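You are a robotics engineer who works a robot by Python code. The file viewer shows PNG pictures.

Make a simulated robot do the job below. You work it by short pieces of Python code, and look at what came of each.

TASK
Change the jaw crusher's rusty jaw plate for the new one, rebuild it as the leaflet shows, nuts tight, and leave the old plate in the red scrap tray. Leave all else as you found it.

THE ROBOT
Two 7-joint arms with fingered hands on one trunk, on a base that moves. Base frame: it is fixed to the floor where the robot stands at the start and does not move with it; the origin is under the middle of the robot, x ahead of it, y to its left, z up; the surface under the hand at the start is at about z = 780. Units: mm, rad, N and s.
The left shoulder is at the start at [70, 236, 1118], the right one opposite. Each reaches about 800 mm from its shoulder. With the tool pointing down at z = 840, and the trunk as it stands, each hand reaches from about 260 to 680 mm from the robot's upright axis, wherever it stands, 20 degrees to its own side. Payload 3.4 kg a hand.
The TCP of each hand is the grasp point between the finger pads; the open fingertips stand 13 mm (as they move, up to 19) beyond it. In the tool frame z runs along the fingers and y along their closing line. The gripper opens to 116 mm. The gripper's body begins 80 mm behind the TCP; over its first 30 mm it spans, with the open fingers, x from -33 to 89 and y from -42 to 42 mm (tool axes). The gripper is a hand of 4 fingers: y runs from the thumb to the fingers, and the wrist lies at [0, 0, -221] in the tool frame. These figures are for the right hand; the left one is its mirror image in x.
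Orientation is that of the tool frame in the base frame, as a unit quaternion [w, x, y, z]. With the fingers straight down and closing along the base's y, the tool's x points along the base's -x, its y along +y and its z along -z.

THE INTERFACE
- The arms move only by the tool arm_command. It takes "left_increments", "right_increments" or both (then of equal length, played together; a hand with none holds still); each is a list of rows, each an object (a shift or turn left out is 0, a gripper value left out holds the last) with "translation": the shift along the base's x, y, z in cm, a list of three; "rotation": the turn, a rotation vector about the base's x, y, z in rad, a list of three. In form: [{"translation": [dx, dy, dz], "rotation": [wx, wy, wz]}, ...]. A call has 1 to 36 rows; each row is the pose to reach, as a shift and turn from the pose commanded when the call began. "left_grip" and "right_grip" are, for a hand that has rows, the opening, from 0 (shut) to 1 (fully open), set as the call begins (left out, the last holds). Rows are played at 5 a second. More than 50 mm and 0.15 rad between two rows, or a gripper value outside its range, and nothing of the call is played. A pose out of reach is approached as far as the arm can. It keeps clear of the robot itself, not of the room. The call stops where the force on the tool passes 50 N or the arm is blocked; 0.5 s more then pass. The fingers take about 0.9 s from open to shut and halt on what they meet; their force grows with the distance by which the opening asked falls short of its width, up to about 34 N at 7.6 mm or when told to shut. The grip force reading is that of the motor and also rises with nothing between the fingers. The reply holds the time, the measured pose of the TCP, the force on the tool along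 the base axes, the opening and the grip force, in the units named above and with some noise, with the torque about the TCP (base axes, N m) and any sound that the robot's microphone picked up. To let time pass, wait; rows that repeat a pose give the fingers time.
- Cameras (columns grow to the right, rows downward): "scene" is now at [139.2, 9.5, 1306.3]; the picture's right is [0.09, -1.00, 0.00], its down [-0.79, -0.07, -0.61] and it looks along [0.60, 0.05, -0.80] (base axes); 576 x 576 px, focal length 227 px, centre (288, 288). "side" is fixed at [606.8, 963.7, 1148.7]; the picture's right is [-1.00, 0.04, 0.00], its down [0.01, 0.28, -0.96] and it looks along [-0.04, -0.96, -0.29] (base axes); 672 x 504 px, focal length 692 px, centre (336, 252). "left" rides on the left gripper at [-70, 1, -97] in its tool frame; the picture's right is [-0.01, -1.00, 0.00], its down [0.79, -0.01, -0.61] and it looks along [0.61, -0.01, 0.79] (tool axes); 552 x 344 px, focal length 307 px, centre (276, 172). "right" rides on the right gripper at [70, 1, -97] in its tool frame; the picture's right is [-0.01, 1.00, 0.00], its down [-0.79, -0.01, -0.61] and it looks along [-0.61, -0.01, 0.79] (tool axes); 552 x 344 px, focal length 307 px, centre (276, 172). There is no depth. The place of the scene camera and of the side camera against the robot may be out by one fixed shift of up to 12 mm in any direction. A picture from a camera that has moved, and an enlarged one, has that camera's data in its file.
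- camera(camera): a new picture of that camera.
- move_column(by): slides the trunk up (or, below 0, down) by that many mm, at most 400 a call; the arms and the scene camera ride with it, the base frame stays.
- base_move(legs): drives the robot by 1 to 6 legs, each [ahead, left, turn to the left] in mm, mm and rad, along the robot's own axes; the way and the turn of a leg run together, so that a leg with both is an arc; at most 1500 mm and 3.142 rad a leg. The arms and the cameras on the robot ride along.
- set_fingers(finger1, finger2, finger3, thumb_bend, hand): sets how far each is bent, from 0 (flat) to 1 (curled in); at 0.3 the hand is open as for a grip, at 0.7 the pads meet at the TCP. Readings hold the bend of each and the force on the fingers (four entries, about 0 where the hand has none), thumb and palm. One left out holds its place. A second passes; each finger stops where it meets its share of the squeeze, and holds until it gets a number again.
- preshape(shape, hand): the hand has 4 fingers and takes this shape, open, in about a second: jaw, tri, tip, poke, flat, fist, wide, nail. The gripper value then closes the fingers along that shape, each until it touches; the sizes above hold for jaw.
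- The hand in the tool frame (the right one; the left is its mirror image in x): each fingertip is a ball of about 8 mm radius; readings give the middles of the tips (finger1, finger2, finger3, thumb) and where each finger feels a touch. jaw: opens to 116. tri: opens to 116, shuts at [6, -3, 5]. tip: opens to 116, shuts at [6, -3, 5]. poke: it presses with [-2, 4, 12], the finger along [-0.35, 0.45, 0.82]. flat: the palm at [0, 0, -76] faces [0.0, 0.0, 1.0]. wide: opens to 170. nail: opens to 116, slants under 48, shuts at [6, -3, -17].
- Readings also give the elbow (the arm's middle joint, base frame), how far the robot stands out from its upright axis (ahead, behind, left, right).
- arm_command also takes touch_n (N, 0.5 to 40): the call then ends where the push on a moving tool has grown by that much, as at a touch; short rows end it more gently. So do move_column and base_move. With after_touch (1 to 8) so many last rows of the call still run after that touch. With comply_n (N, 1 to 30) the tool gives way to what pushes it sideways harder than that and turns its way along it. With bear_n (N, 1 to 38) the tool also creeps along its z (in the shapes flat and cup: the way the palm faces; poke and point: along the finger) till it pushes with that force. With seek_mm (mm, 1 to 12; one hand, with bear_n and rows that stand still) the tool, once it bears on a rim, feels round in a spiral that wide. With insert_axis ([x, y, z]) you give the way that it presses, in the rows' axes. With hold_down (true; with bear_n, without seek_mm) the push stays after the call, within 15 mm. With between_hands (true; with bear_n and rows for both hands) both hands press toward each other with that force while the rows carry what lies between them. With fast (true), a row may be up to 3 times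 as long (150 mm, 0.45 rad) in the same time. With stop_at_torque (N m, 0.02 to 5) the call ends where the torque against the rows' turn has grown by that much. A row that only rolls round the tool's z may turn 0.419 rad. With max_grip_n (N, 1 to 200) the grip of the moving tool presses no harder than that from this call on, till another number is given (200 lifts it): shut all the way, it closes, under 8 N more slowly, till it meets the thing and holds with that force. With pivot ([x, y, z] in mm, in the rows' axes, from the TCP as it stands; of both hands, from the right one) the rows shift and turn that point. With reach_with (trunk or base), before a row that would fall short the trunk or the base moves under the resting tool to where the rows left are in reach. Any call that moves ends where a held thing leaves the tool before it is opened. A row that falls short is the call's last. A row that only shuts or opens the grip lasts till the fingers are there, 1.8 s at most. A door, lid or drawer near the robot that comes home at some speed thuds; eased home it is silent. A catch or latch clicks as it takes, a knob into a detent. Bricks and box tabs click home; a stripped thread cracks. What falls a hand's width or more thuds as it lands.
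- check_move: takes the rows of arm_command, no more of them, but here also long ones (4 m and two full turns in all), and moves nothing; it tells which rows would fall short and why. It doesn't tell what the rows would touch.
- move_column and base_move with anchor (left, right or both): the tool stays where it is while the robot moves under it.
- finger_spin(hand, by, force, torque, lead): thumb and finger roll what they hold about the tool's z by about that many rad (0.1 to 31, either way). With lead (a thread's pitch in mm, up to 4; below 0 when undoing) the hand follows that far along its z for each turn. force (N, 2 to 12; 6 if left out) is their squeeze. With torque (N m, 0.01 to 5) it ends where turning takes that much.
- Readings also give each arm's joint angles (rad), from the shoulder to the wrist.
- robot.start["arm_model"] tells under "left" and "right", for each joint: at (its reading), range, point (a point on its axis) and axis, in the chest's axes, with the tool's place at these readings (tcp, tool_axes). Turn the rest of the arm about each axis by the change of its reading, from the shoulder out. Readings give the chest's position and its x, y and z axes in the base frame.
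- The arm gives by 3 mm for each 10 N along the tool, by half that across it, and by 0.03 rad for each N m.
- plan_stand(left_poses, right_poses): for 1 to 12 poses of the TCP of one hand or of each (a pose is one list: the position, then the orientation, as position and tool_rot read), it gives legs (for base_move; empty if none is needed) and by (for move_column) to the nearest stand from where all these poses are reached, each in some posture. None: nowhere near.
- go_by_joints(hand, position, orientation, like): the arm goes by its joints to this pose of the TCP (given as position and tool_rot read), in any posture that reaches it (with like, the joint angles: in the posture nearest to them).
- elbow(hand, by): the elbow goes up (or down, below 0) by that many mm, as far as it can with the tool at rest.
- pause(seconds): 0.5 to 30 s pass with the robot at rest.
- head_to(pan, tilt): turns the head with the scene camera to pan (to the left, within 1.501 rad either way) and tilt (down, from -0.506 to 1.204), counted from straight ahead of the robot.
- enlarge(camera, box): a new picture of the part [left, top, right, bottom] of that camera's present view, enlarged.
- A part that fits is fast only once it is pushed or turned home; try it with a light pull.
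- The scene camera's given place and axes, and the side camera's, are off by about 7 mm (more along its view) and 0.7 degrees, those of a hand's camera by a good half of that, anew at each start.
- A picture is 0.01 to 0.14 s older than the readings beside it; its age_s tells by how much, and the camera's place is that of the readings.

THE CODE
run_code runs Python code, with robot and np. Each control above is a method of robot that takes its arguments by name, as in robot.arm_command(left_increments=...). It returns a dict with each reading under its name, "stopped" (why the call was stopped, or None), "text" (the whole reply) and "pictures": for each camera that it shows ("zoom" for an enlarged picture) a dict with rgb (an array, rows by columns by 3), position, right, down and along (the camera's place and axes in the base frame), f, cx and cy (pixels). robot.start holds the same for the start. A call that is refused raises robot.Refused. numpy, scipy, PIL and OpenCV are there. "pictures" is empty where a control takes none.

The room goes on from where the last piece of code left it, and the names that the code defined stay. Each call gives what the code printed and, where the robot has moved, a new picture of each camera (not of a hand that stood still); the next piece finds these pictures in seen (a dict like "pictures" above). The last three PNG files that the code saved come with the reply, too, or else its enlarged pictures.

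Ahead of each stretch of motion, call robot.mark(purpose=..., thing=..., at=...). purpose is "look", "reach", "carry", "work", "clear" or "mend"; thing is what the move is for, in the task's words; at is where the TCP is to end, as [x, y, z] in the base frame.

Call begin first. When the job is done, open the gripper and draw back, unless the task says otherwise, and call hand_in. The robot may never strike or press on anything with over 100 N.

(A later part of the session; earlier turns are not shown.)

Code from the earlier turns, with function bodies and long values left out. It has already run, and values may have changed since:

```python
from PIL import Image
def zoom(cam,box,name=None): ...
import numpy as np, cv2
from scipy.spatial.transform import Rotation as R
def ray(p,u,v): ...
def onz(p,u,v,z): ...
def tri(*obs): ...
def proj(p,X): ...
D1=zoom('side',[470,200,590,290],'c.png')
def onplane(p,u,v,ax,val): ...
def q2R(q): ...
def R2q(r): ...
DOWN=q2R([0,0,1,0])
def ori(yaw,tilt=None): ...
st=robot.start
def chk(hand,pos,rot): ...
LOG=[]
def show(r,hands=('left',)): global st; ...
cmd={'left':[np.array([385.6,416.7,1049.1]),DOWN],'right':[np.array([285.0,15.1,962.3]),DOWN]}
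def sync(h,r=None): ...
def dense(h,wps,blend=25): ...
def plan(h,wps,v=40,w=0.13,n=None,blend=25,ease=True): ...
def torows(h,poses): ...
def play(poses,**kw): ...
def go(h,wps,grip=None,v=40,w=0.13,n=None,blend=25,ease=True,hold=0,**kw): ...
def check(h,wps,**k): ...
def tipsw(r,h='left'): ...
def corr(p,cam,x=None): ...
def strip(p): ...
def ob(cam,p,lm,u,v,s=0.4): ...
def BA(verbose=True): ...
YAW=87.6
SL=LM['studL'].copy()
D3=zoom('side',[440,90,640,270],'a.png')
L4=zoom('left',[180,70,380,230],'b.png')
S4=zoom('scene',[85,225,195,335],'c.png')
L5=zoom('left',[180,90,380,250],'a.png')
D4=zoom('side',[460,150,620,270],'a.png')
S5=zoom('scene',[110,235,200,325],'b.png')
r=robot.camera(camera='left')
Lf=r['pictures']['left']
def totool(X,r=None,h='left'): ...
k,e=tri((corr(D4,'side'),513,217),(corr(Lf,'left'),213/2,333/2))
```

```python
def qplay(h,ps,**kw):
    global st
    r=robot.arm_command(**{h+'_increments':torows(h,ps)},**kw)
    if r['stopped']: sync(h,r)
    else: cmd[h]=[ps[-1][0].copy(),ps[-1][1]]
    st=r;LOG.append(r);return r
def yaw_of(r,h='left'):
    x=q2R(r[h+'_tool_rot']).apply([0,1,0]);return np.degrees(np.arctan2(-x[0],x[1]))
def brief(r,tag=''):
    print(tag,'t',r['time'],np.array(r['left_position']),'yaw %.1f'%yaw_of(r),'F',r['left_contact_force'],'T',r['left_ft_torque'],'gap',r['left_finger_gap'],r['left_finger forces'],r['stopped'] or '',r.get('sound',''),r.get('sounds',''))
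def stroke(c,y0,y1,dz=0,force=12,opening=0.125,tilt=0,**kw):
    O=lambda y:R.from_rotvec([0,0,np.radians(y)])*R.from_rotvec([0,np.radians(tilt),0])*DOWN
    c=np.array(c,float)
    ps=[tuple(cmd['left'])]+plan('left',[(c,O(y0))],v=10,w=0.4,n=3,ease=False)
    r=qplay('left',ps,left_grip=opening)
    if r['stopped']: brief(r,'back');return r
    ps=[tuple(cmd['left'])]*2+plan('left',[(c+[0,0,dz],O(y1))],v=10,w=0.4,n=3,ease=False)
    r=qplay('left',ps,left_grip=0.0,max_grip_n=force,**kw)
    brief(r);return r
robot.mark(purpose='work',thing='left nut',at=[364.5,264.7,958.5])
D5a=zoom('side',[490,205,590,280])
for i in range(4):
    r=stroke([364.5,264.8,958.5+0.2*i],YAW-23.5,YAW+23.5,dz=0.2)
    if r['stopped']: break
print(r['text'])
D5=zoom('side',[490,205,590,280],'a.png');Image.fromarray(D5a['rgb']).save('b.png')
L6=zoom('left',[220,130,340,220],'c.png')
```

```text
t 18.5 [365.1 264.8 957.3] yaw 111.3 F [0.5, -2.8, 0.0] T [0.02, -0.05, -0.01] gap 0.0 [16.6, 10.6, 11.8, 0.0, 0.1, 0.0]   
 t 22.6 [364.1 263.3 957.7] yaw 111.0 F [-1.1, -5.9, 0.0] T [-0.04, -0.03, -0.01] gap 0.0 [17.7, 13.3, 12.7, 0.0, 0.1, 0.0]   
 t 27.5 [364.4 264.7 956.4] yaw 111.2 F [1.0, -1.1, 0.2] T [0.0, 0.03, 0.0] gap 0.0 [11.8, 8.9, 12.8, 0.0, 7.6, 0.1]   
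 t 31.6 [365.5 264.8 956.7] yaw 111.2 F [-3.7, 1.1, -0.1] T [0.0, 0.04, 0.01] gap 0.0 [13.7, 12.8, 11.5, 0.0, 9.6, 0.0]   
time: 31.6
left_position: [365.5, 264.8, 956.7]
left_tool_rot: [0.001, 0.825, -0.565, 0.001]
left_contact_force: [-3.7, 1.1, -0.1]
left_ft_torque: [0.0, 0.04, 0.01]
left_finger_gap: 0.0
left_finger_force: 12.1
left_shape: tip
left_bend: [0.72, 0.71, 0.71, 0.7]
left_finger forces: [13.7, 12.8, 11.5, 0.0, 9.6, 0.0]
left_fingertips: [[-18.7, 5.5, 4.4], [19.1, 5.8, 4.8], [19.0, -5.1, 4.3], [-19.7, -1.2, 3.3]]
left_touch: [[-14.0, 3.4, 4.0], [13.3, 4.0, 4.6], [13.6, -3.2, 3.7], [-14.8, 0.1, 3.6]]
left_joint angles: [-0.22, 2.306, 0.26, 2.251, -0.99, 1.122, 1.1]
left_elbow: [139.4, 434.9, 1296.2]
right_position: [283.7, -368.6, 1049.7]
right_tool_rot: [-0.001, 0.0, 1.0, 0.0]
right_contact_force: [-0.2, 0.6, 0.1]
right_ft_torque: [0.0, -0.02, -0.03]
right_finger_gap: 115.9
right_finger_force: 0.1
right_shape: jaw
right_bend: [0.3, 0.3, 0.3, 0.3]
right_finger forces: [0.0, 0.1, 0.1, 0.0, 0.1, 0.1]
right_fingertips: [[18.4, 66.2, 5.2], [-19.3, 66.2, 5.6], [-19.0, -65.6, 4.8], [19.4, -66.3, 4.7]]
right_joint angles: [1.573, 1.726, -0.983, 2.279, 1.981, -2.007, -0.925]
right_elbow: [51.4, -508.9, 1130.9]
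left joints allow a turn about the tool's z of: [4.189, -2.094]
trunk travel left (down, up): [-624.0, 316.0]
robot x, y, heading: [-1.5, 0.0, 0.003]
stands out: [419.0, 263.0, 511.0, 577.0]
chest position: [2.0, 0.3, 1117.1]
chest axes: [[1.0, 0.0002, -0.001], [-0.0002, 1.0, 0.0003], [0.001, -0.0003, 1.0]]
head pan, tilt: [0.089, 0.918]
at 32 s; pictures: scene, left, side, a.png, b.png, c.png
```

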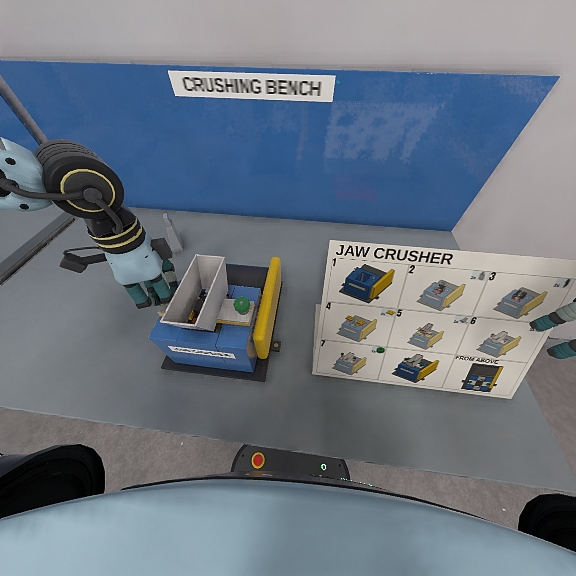

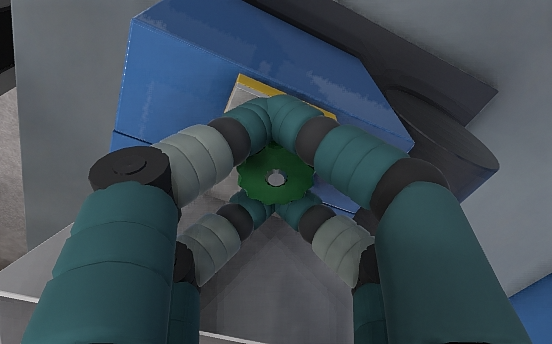

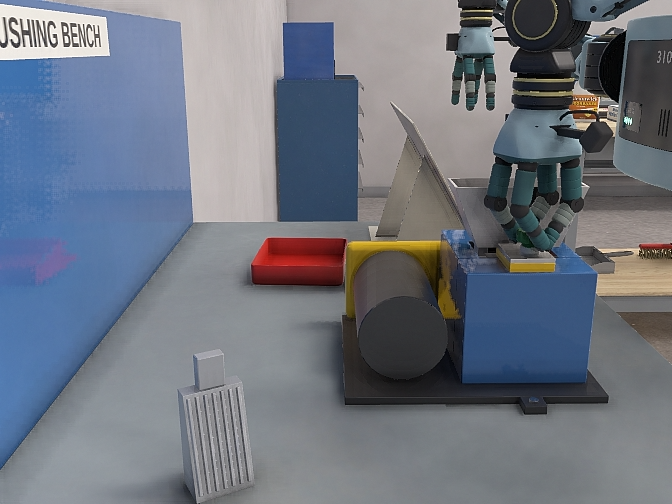

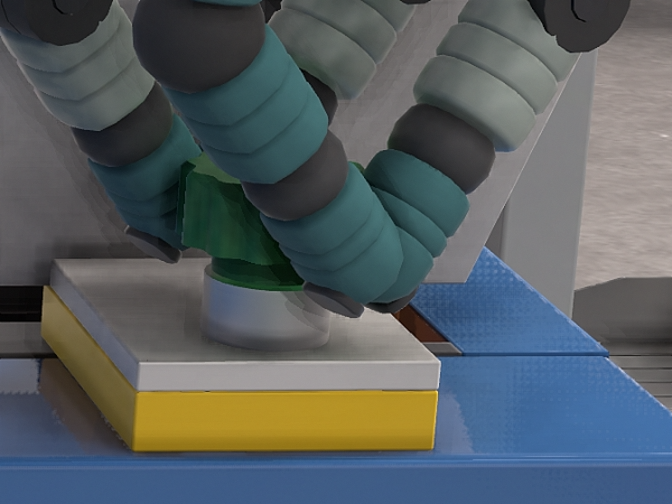

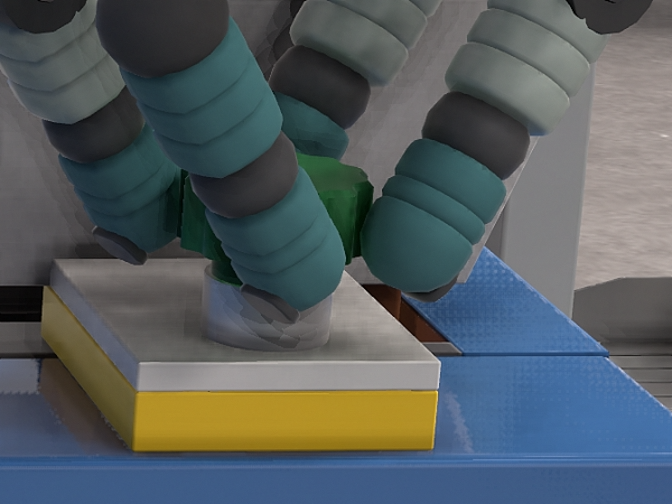

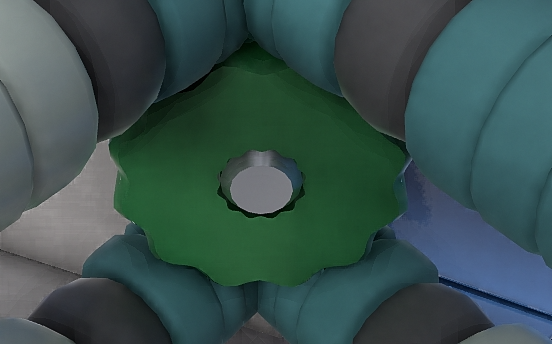

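```python
def intool(p,cam,r,h='left'):
    q=corr(p,cam);Ri=q2R(r[h+'_tool_rot']).inv()
    q['position']=Ri.apply(q['position']-r[h+'_position'])
    for k in('right','down','along'): q[k]=Ri.apply(q[k])
    return q
for i,r in enumerate(LOG[:6]): print(i,r['time'],r['left_position'])
a=intool(S4,'scene',LOG[2]);b=intool(S5,'scene',LOG[4])
print(tri((a,277,78),(b,256,68)),tri((a,341,165),(b,329,160)),tri((a,415,138),(b,396,148)),tri((a,362,53),(b,346,19)))
zoom('scene',[30,160,190,320],'a.png');zoom('side',[440,40,640,190],'b.png');zoom('scene',[496,280,576,380],'c.png')
```

```text
0 0.9 [385.8, 416.7, 1049.2]
1 4.9 [362.9, 264.3, 1012.4]
2 6.3 [364.6, 264.3, 978.2]
3 7.5 [364.5, 267.1, 958.7]
4 14.8 [364.3, 264.9, 958.9]
5 16.5 [365.4, 265.3, 958.1]
(array([  30.89,    7.58, -123.7 ]), [0.8, 0.8]) (array([ 34.78,   9.75, -95.22]), [0.7, 0.7]) (array([ 43.6 ,  -8.52, -84.1 ]), [4.4, 4.4]) (array([  50.89,   -1.2 , -126.34]), [0.9, 0.9])
at 32 s; pictures: a.png, b.png, c.png
```

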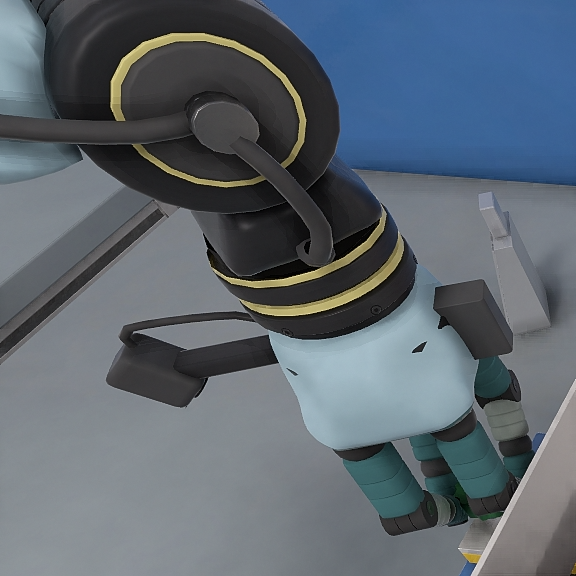

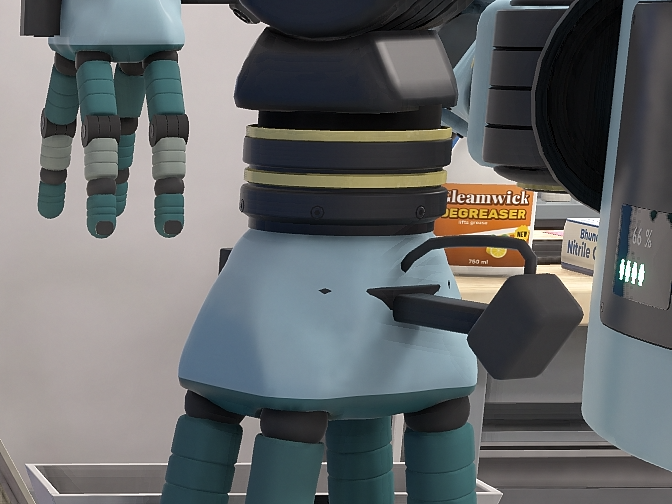

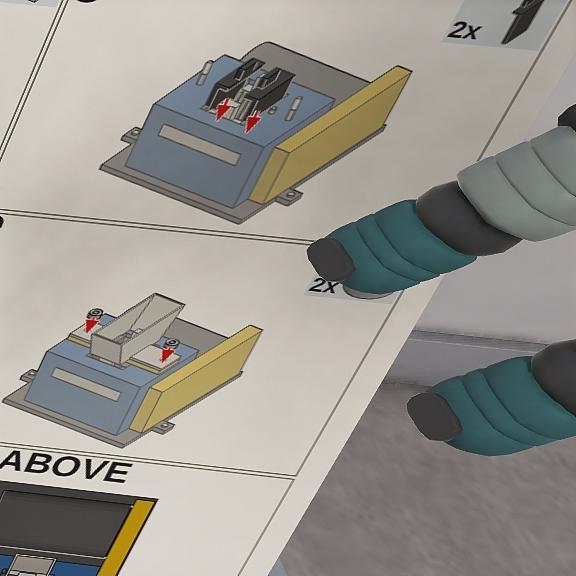

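```python
r=qplay('left',[tuple(cmd['left'])]+plan('left',[(cmd['left'][0]+[0,0,2],ori(YAW))],v=10,w=0.4,n=2,ease=False),left_grip=0.2);brief(r)
r=show(robot.set_fingers(finger2=0.35,hand='left'));print(r['left_bend'],r['left_joint angles'])
D6=zoom('side',[490,205,590,280],'a.png')
L7=zoom('left',[220,130,340,220],'b.png')
```

```text
t 33.4 [365.7 265.  959. ] yaw 87.9 F [0.6, 0.3, 0.2] T [-0.01, -0.01, 0.02] gap 24.3 [0.0, 0.0, 0.0, 0.0, 0.0, 0.0]   
t 34.8 stopped: None
left pos [365.5, 265.0, 958.9] rot(deg) [-0.13  0.38 87.89] F [-0.2, -0.2, 0.2] T [-0.01, 0.03, -0.04] gap 24.7 ff 0.1 [0.0, 0.0, 0.1, 0.1, 0.0, 0.1]
   tips [[-18.5, 19.5, 5.4], [19.1, 46.9, 6.4], [19.3, -19.9, 3.4], [-19.2, -19.7, 4.9]]
   > left_mean force: [-0.23, 0.03, -0.01]
   > right_mean force: [-0.15, -0.14, 0.0]
[0.62, 0.43, 0.62, 0.62] [-0.244, 2.239, 0.309, 2.248, -1.037, 1.183, 0.723]
at 35 s; pictures: scene, left, side, a.png, b.png
```

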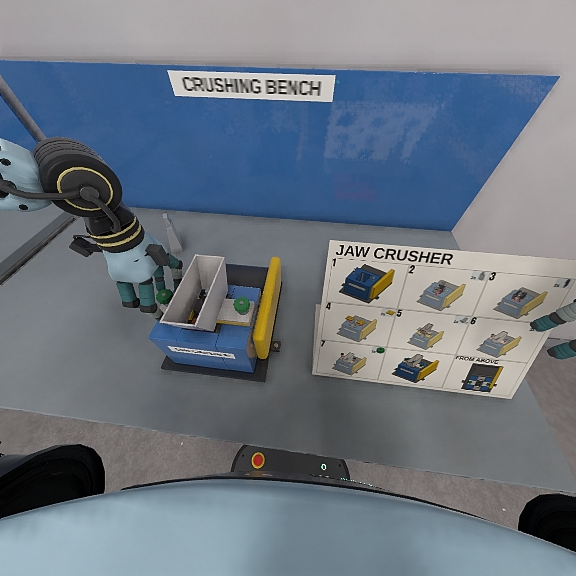

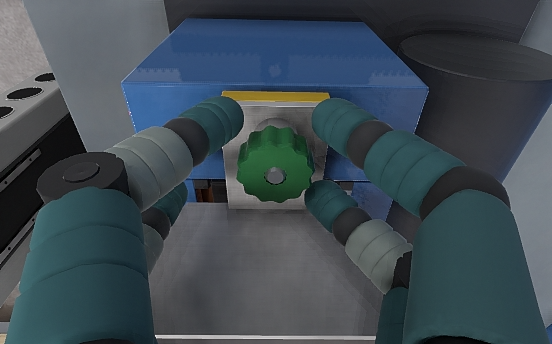

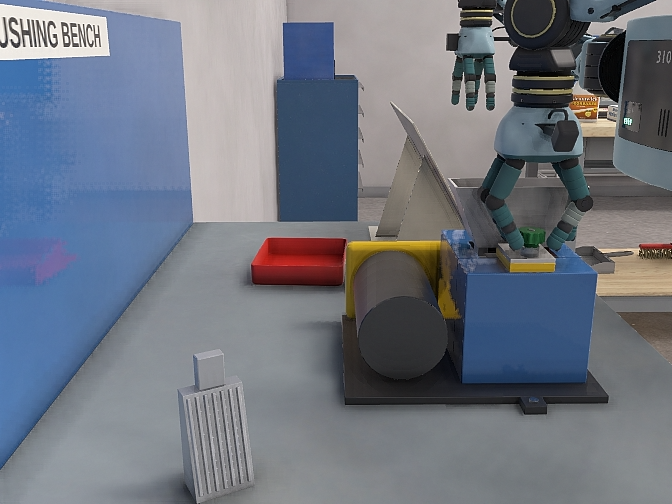

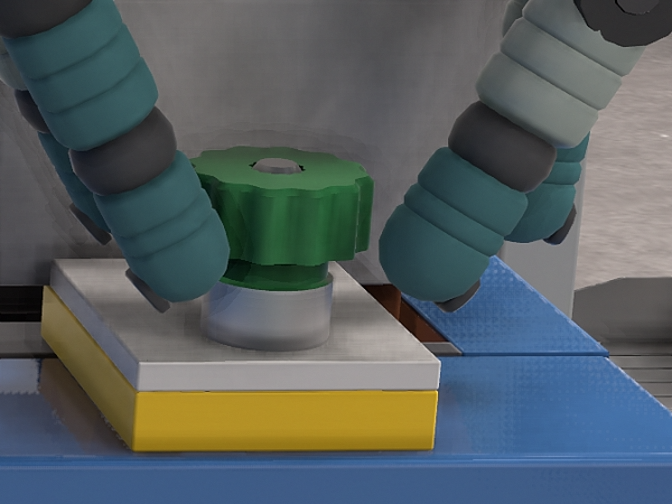

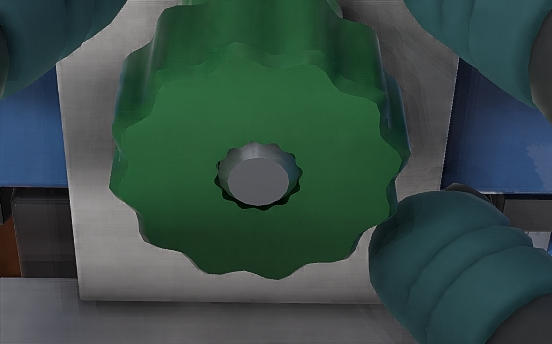

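```python
r=robot.camera(camera='left');print(r['text'])
def nutL_pic():
    return zoom('side',[490,205,590,280])
def warp_to(src,dst):
    s=dst['f']/src['f'];M=np.array([[s,0,dst['cx']-s*src['cx']],[0,s,dst['cy']-s*src['cy']]])
    return cv2.warpAffine(src['rgb'],M,dst['rgb'].shape[1::-1],flags=cv2.INTER_CUBIC)
D0=warp_to(D1,D6)
def green(im):
    a=im.astype(int);return (a[...,1]>a[...,0]+18)&(a[...,1]>a[...,2]+14)
for im in (D0,D6['rgb']):
    g=green(im);print([ (np.where(g[:,c])[0].min(),np.where(g[:,c])[0].max()) for c in (240,260,280,300,320,345)])
Image.fromarray(np.hstack([D0[100:380,160:400],D6['rgb'][100:380,160:400]])).resize((1440,840),Image.LANCZOS).save('a.png')
```

```text
taken
[(np.int64(151), np.int64(284)), (np.int64(151), np.int64(288)), (np.int64(151), np.int64(290)), (np.int64(154), np.int64(290)), (np.int64(155), np.int64(286)), (np.int64(163), np.int64(263))]
[(np.int64(154), np.int64(285)), (np.int64(155), np.int64(288)), (np.int64(154), np.int64(290)), (np.int64(157), np.int64(289)), (np.int64(155), np.int64(286)), (np.int64(160), np.int64(259))]
at 35 s; pictures: a.png
```

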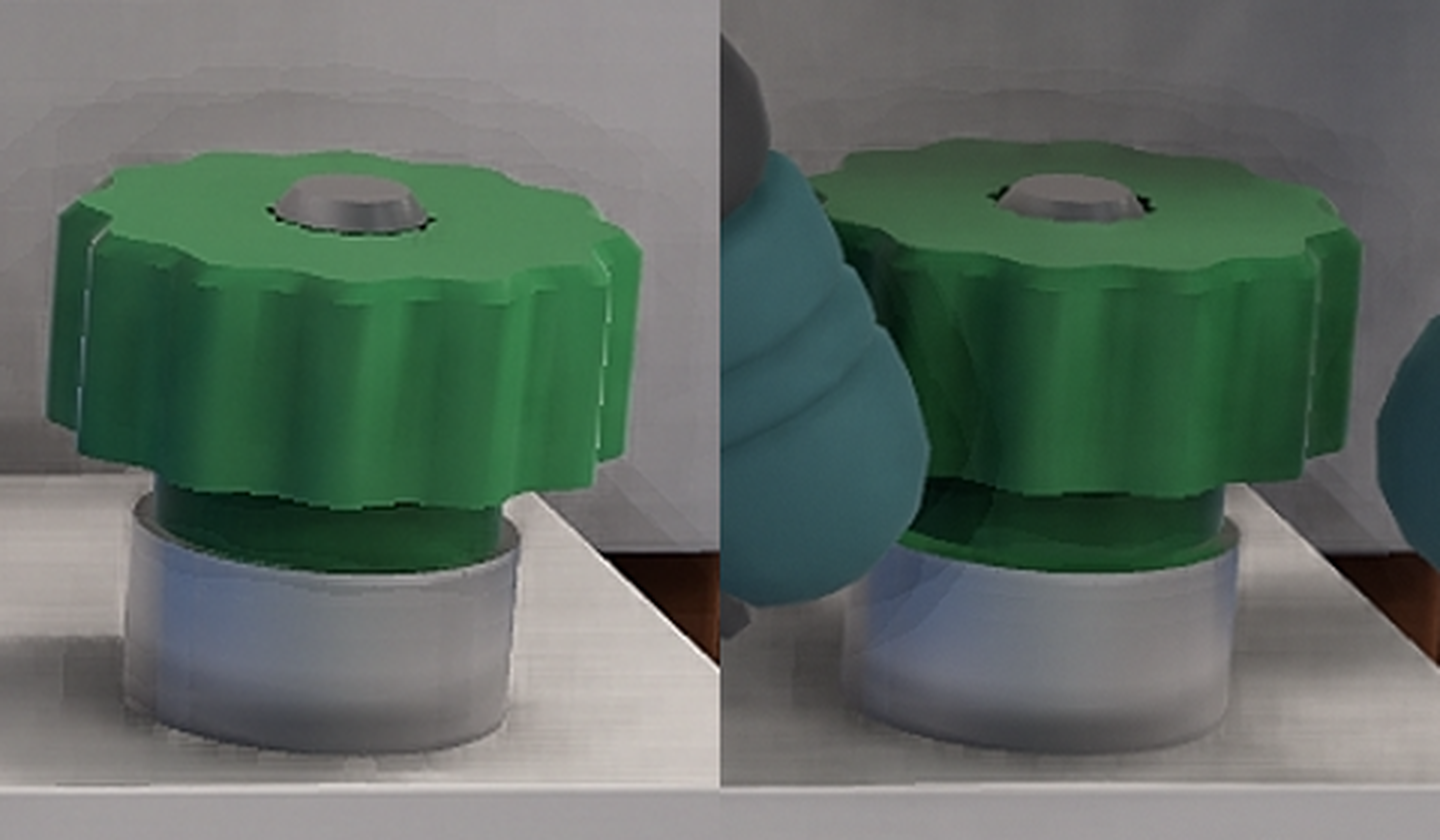

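```python
r=robot.check_move(left_increments=[dict(translation=[0,0,0])]);print(r['text'])
print([k for k in r])
```

```text
every row is in reach
left fingertips at the last pose, as now bent (base frame): [[346.0, 285.0, 956.0], [317.0, 248.0, 955.0], [384.0, 245.0, 957.0], [386.0, 283.0, 956.0]]
['stopped', 'text', 'every row is in reach', 'left fingertips at the last pose, as now bent (base frame)', 'pictures']
at 35 s; pictures: scene, side
```

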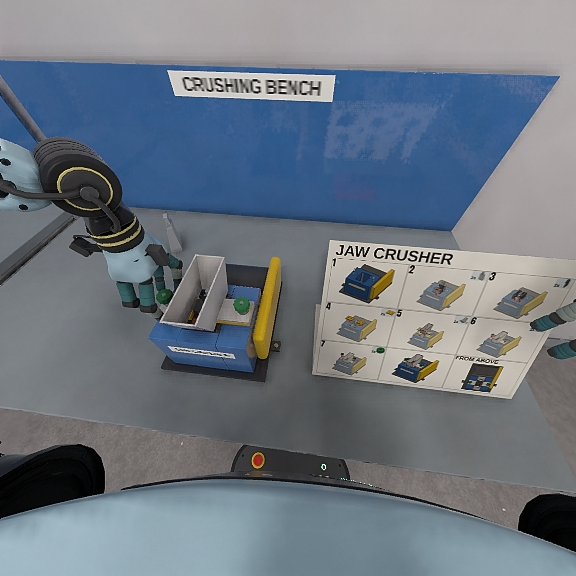

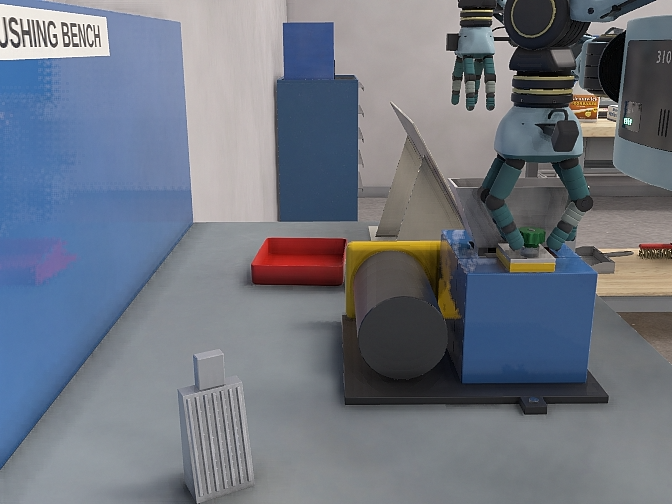

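```python
CL=np.array([364.6,264.8])
def tcp_for_tip(tipw,f,rot): return np.array(tipw)-rot.apply(f)
sync('left')
f=np.array(st['left_fingertips'][1])
ph=np.radians(235)
tgt=tcp_for_tip([CL[0]+27*np.cos(ph),CL[1]+27*np.sin(ph),955.0],f,ori(YAW));print(tgt)
p0=cmd['left'][0]
r=go('left',[([p0[0]+6,p0[1]+8,960.5],ori(YAW),4),([p0[0]+24,p0[1]+7,961],ori(YAW),6),(tgt,ori(YAW))],v=12)
print(r['left_bend'],tipsw(r))
```

```text
[396.77 259.8  961.4 ]
t 36.6 stopped: None
left pos [397.8, 261.4, 962.4] rot(deg) [ 0.13 -0.13 87.25] F [1.1, 4.8, -0.7] T [-0.03, 0.0, -0.12] gap 24.8 ff 1.6 [3.9, 0.0, 0.0, 0.0, 0.0, 0.0]
   tips [[-18.5, 19.5, 5.4], [19.2, 57.7, 4.8], [19.3, -19.9, 3.4], [-19.2, -19.7, 4.9]]
   > left_touch: [[-12.5, 25.1, 0.1], -, -, -]
   > left joints allow a turn about the tool's z of: [3.84, -2.443]
[0.62, 0.35, 0.62, 0.62] [[379.21 280.83 957.05]
 [339.24 245.01 957.55]
 [416.75 241.18 958.94]
 [418.4  279.64 957.55]]
at 37 s; pictures: scene, left, side
```

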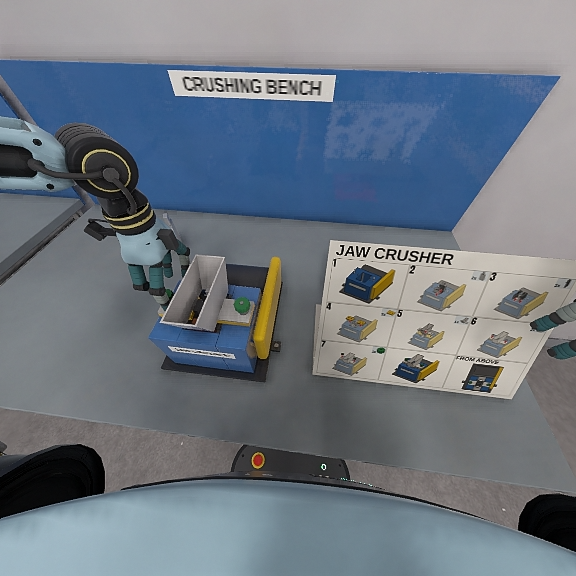

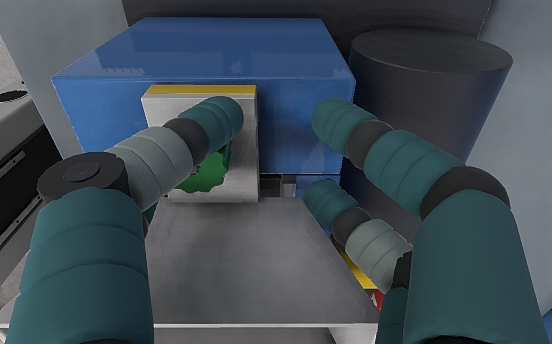

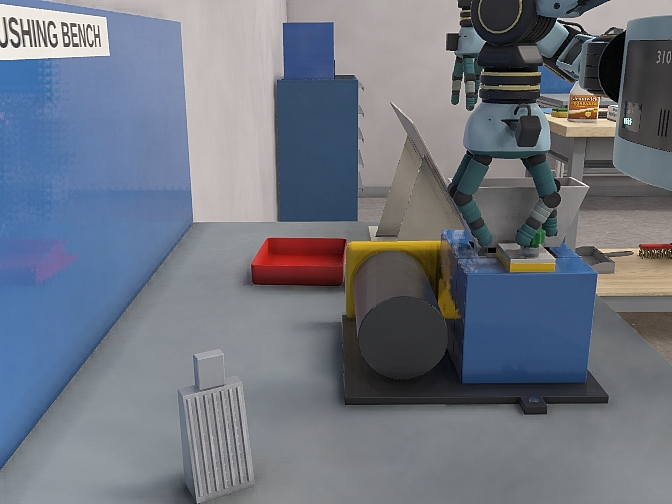

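```python
def orbit(c,fi,rad,n,z0,dz,step=20,sgn=1,rot=None,f=None,out=None,ph0=None,**kw):
    rot=rot or ori(YAW)
    f=np.array(st['left_fingertips'][fi]) if f is None else f
    t0=cmd['left'][0]+rot.apply(f)
    a0=np.arctan2(t0[1]-c[1],t0[0]-c[0]);r0=np.hypot(*(t0[:2]-c))
    ps=[]
    for i in range(1,n+1):
        a=a0+sgn*np.radians(step)*(i-0.5);k=min(1,i/2)
        rr=r0*(1-k)+rad*k
        if out and i==n: rr=out
        z=t0[2]*(1-k)+(z0+dz*i/n)*k
        ps.append((tcp_for_tip([c[0]+rr*np.cos(a),c[1]+rr*np.sin(a),z],f,rot),rot))
    r=qplay('left',ps,**kw);brief(r)
    t=tipsw(r)[fi];print('   tip',t,'r %.1f ang %.0f'%(np.hypot(*(t[:2]-c)),np.degrees(np.arctan2(t[1]-c[1],t[0]-c[0]))),r['left_fingertips'][fi],r.get('left_touch'))
    return r
F2T=np.array([19.1,58.2,5.0])
cmd['left'][0]=cmd['left'][0]+[0.7,0.8,0.8]
robot.mark(purpose='work',thing='left nut',at=[420,284,962])
r=orbit(CL,1,21.0,19,955.5,1.7,f=F2T)
D7=nutL_pic();Image.fromarray(D7['rgb']).save('a.png')
```

```text
t 41.0 [407.7 264.2 963. ] yaw 87.4 F [-0.9, -0.2, -1.0] T [-0.04, -0.02, 0.02] gap 24.8 [0.0, 0.8, 0.0, 0.1, 0.0, 0.0]   
   tip [348.11 247.99 957.75] r 23.5 ang -134 [18.9, 58.8, 5.2] [None, [12.7, 54.0, 1.0], None, None]
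at 41 s; pictures: scene, left, side, a.png
```

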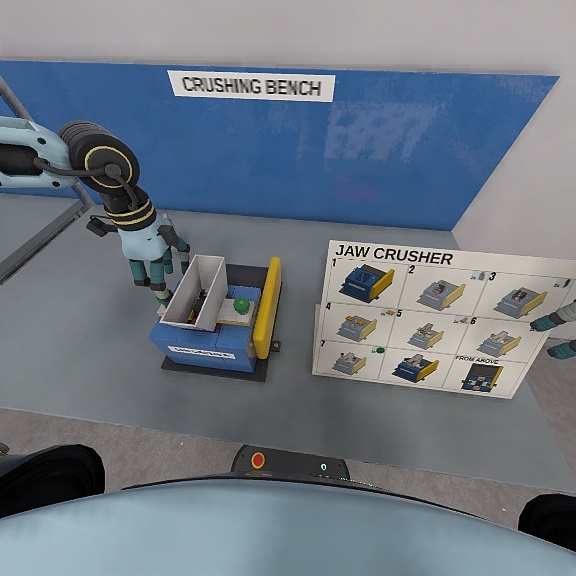

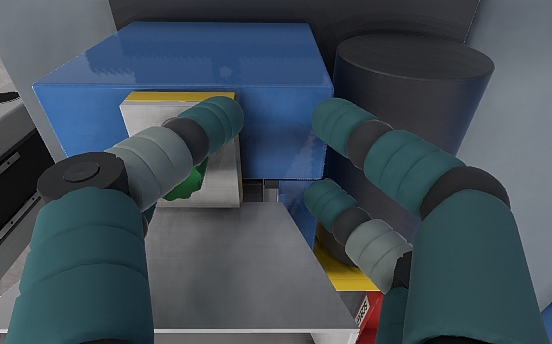

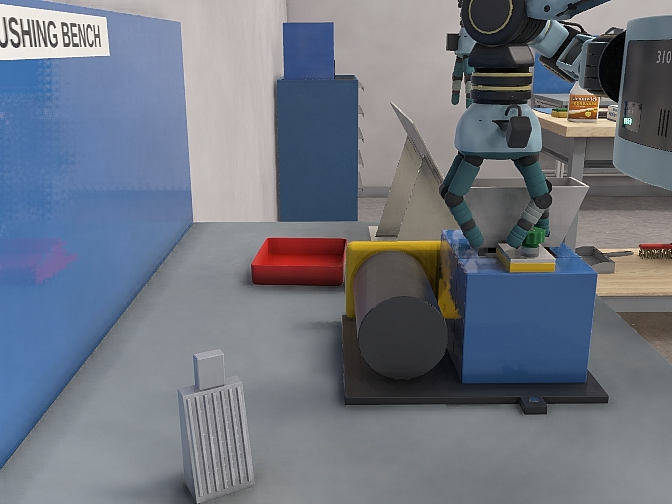

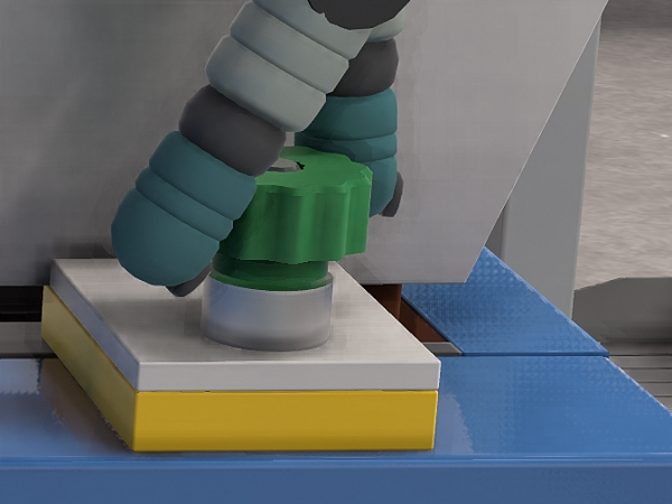

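```python
def side_by(*ims,box=(100,380,160,400),k=2,name='a.png'):
    a=np.hstack([im[box[0]:box[1],box[2]:box[3]] for im in ims]);Image.fromarray(a).resize((a.shape[1]*k,a.shape[0]*k),Image.LANCZOS).save(name)
side_by(D0,D6['rgb'],D7['rgb'])
print(cmd['left'][0],st['left_position'],st['left_joint angles'],st['left_elbow'],st['chest position'])
```

```text
[409.67 265.68 962.2 ] [407.7, 264.2, 963.0] [-0.426, 2.278, 0.447, 2.077, -1.033, 1.211, 0.67] [171.1, 436.0, 1277.5] [1.7, -1.5, 1116.8]
at 41 s; pictures: a.png
```

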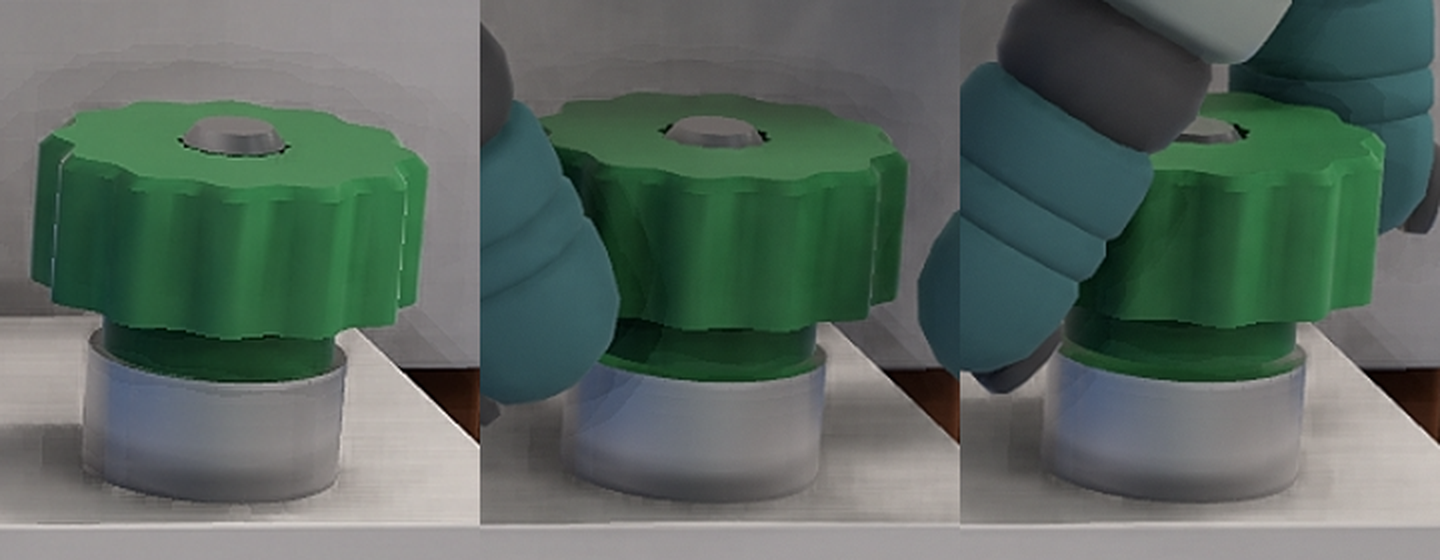

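```python
sync('left')
ims=[D7['rgb']]
for k in range(4):
    r=orbit(CL,1,19.5,5,956.5,0.0,f=F2T)
    print('   cmd-meas',cmd['left'][0]-r['left_position'])
    ims.append(nutL_pic()['rgb'])
side_by(*ims,box=(100,380,170,400),k=1)
side_by(ims[0],ims[-1],name='b.png')
```

```text
t 42.6 [439.1 268.1 962.7] yaw 88.1 F [2.4, -3.7, 3.1] T [-0.03, 0.13, 0.28] gap 24.8 [0.1, 4.6, 0.1, 0.0, 0.0, 0.1]   
   tip [382.99 251.18 957.65] r 22.9 ang -37 [18.8, 55.5, 5.1] [None, [13.4, 63.3, 5.4], None, None]
   cmd-meas [-1.19  0.15 -1.2 ]
 t 44.1 [437.2 297.8 962.7] yaw 87.2 F [0.0, 0.0, -1.2] T [-0.04, -0.02, 0.01] gap 24.8 [0.1, 0.0, 0.0, 0.0, 0.0, 0.0]   
   tip [377.57 281.65 957.33] r 21.3 ang 52 [19.0, 58.8, 5.2] None
   cmd-meas [-0.46 -2.   -1.2 ]
 t 45.6 [407.8 294.  961.1] yaw 87.2 F [-0.9, 1.6, 0.4] T [0.0, -0.05, -0.07] gap 24.8 [0.0, 1.2, 0.1, 0.0, 0.1, 0.0]   
   tip [347.53 277.77 957.49] r 21.4 ang 143 [19.2, 59.4, 3.5] [None, [22.2, 51.9, -2.0], None, None]
   cmd-meas [1.39 0.64 0.4 ]
 t 47.2 [411.2 267.5 961.6] yaw 87.2 F [-2.0, -0.2, -0.4] T [0.01, -0.02, -0.04] gap 24.8 [0.0, 1.3, 0.1, 0.0, 0.0, 0.1]   
   tip [348.14 251.02 957.49] r 21.5 ang -140 [19.5, 62.2, 4.0] [None, [16.6, 55.7, -2.3], None, None]
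   cmd-meas [-0.85 -0.41 -0.1 ]
at 47 s; pictures: scene, left, side, a.png, b.png
```

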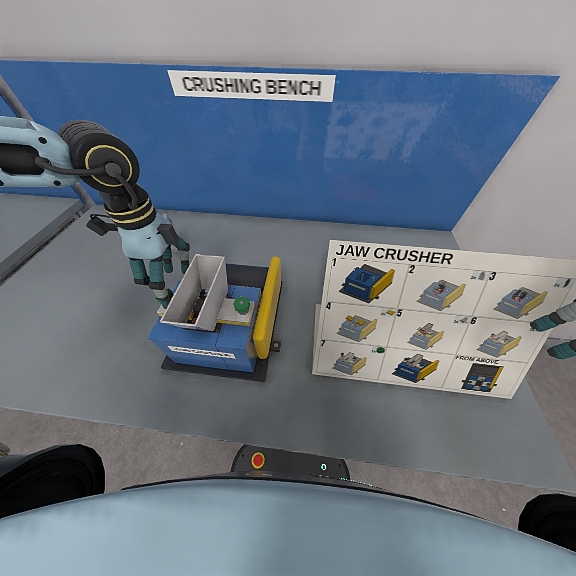

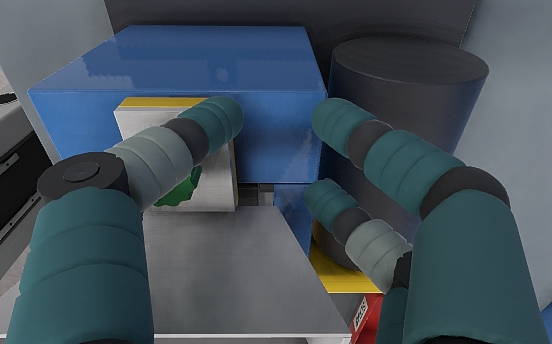

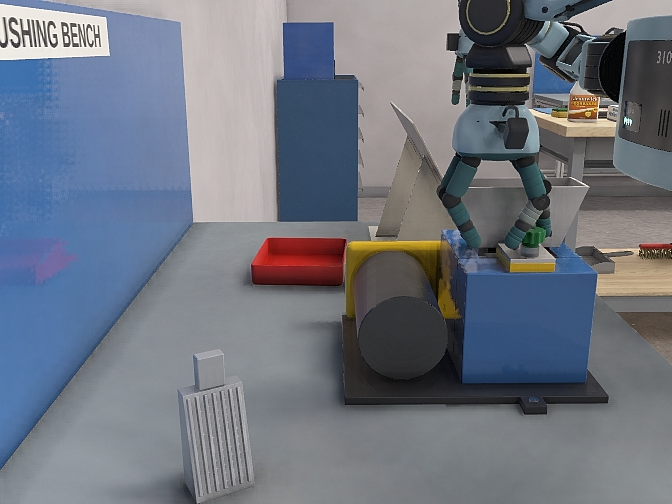

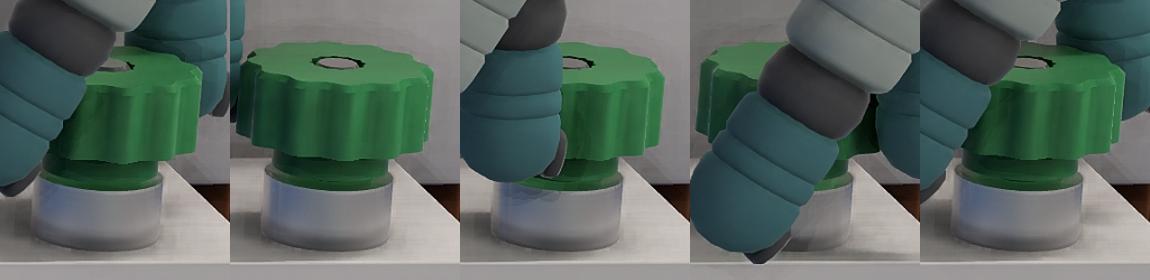

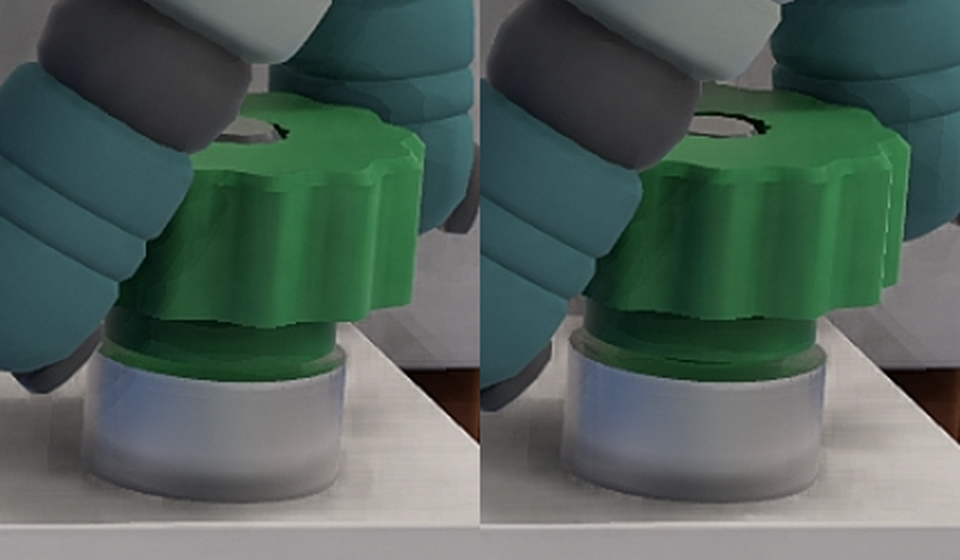

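```python
def orbit(c,fi,ax,ay,n,z0,dz,step=20,sgn=1,rot=None,f=None,out=None,**kw):
    # ax: half width along the tool's x (stiff), ay: along the tool's y (the finger yields)
    rot=rot or ori(YAW)
    ex=rot.apply([1,0,0])[:2];ey=-rot.apply([0,1,0])[:2]   # ey is ex turned anticlockwise
    t0=cmd['left'][0]+rot.apply(f)
    u,v=(t0[:2]-c)@ex,(t0[:2]-c)@ey
    a0=np.arctan2(v/ay,u/ax);k0=np.hypot(v/ay,u/ax)
    ps=[]
    for i in range(1,n+1):
        a=a0+sgn*np.radians(step)*i;k=min(1,i/2);s=k0*(1-k)+k
        A,B=ax*s,ay*s
        if out and i==n: A=B=out
        xy=c+ex*A*np.cos(a)+ey*B*np.sin(a)
        z=t0[2]*(1-k)+(z0+dz*i/n)*k
        ps.append((tcp_for_tip([xy[0],xy[1],z],f,rot),rot))
    r=qplay('left',ps,**kw);brief(r)
    t=tipsw(r)[fi];print('   tip',t,'r %.1f ang %.0f'%(np.hypot(*(t[:2]-c)),np.degrees(np.arctan2(t[1]-c[1],t[0]-c[0]))),r['left_fingertips'][fi],r.get('left_touch'),'cmd-meas',cmd['left'][0]-r['left_position'])
    return r
ex=ori(YAW).apply([1,0,0]);ey=-ori(YAW).apply([0,1,0]);print(ex,ey,np.cross(ex,ey))
a=nutL_pic()['rgb']
r=orbit(np.array([364.6,264.4]),1,19.5,12,18,955.5,1.5,f=F2T)
b=nutL_pic()['rgb'];side_by(a,b)
```

```text
[-0.04 -1.    0.  ] [ 1.   -0.04 -0.  ] [0. 0. 1.]
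 t 51.4 [412.7 270.9 962.8] yaw 87.5 F [-0.1, -0.3, -0.3] T [-0.01, -0.03, -0.01] gap 24.8 [0.0, 0.0, 0.1, 0.0, 0.0, 0.0]   
   tip [339.34 255.1  962.09] r 26.9 ang -160 [19.0, 72.6, 0.5] None cmd-meas [ 0.59 -0.7  -0.8 ]
at 51 s; pictures: scene, left, side, a.png
```

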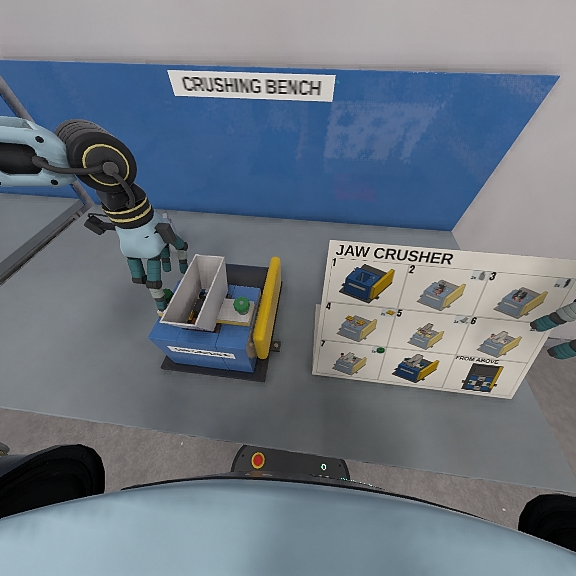

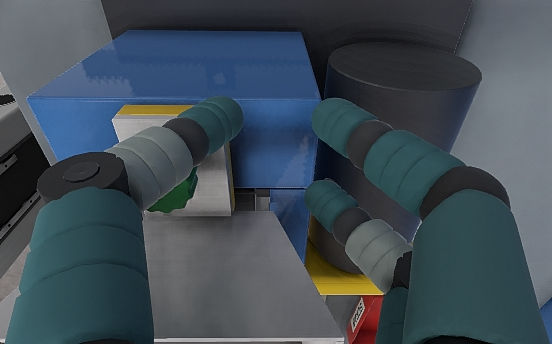

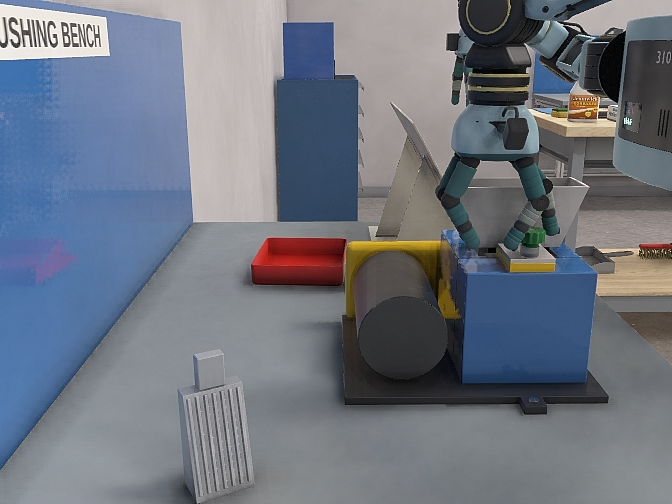

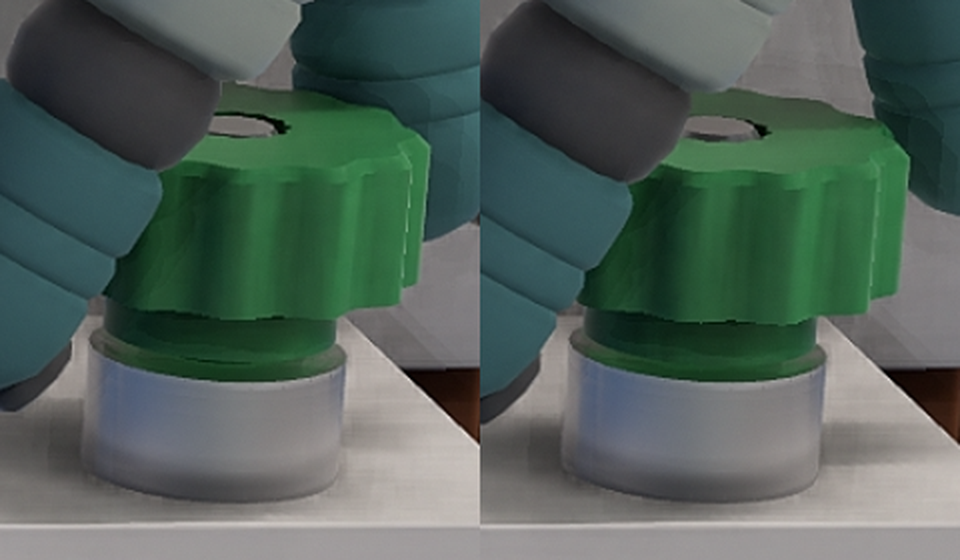

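```python
sync('left')
robot.mark(purpose='reach',thing='left nut',at=[365.4,283.6,961])
def pinch_tcp(c,z,rot,px): # TCP that puts the pair at tool x=px on the point c, tip middles at height z
    return np.array([c[0],c[1],z])-rot.apply([px,0,4.3])
CL=np.array([364.6,264.6])
t=pinch_tcp(CL,956.5,ori(YAW),19);print(t)
r=go('left',[([400,283.5,961.5],ori(YAW),8),(t+[5,0,0],ori(YAW))],v=20)
r=go('left',[(t,ori(YAW))],grip=0.38,n=2)
L8=zoom('left',[200,150,360,260],'a.png')
print(proj(corr(L8,'left'),[CL[0],CL[1],962]),[proj(corr(L8,'left'),x) for x in tipsw(r)])
```

```text
[365.4  283.58 960.8 ]
t 52.9 stopped: None
left pos [370.5, 285.0, 960.1] rot(deg) [-0.25 -0.13 87.49] F [0.7, 0.4, 0.7] T [0.0, 0.03, -0.01] gap 24.8 ff 0.1 [0.1, 0.1, 0.1, 0.0, 0.0, 0.0]
   tips [[-18.5, 19.5, 5.4], [19.0, 72.6, 0.5], [19.3, -19.9, 3.4], [-19.2, -19.7, 4.9]]
   > left joints allow a turn about the tool's z of: [3.665, -2.443]
t 53.7 stopped: None
left pos [365.5, 283.3, 959.0] rot(deg) [-0.25 -0.13 87.49] F [-0.4, -0.1, -0.1] T [0.01, -0.01, 0.02] gap 43.8 ff 0.1 [0.0, 0.1, 0.0, 0.0, 0.0, 0.0]
   tips [[-18.8, 29.8, 3.9], [19.4, 31.1, 4.6], [18.9, -30.0, 4.0], [-19.0, -29.6, 5.4]]
   > left joints allow a turn about the tool's z of: [3.665, -2.443]
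[249.33 181.42] [array([ -14.87, -104.32]), array([ 22.44, 145.  ]), array([469.2 , 147.28]), array([ 511.81, -107.65])]
at 54 s; pictures: scene, left, side, a.png
```

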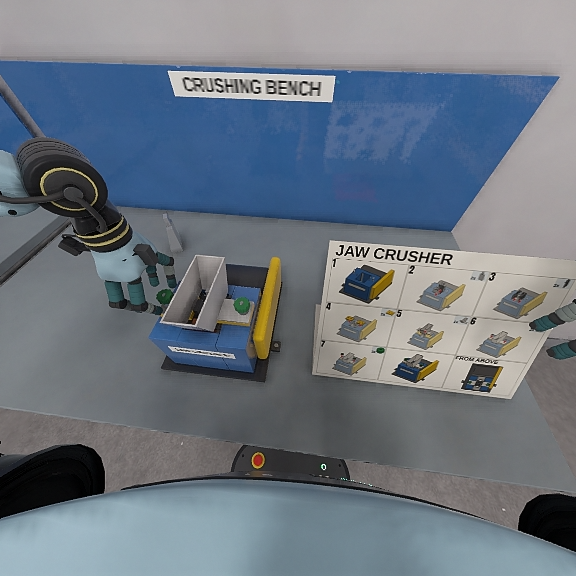

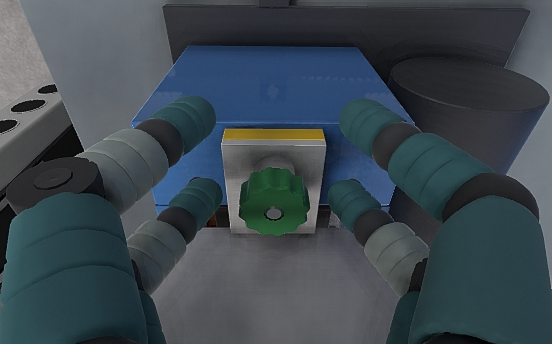

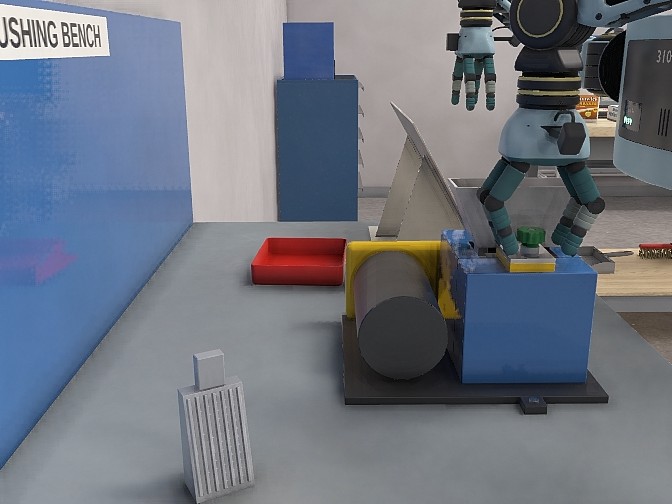

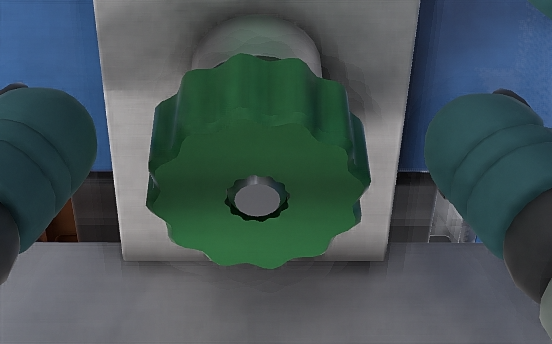

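```python
for r in [robot.start]+LOG:
    if 'left' in r.get('pictures',{}):
        p=r['pictures']['left'];Ri=q2R(r['left_tool_rot']).inv()
        M=np.array([Ri.apply(p[k]) for k in('right','down','along')])
        print(r['time'],Ri.apply(p['position']-r['left_position']),(M[0]*1000).round(0),(M[2]*1000).round(0),p['age_s'])
Ri=q2R(st['left_tool_rot']).inv()
for p in (L8,seen['left'],robot.camera(camera='left')['pictures']['left'],robot.camera(camera='left')['pictures']['left']):
    print(Ri.apply(p['position']-st['left_position']),(Ri.apply(p['right'])*1000).round(0),(Ri.apply(p['along'])*1000).round(0),p['position'])
```

```text
0.0 [-70.8   1.8 -98.8] [  -11. -1000.    -2.] [607.  -8. 794.] 0.053
[-68.79  -1.6  -98.79] [   -8. -1000.    -1.] [606.  -6. 795.] [ 369.7  352.1 1057.7]
[-68.79  -1.6  -98.79] [   -8. -1000.    -1.] [606.  -6. 795.] [ 369.7  352.1 1057.7]
[-68.79  -1.6  -98.79] [   -8. -1000.    -1.] [606.  -6. 795.] [ 369.7  352.1 1057.7]
[-68.79  -1.6  -98.79] [   -8. -1000.    -1.] [606.  -6. 795.] [ 369.7  352.1 1057.7]
at 54 s; pictures: none, as the robot has not moved
```

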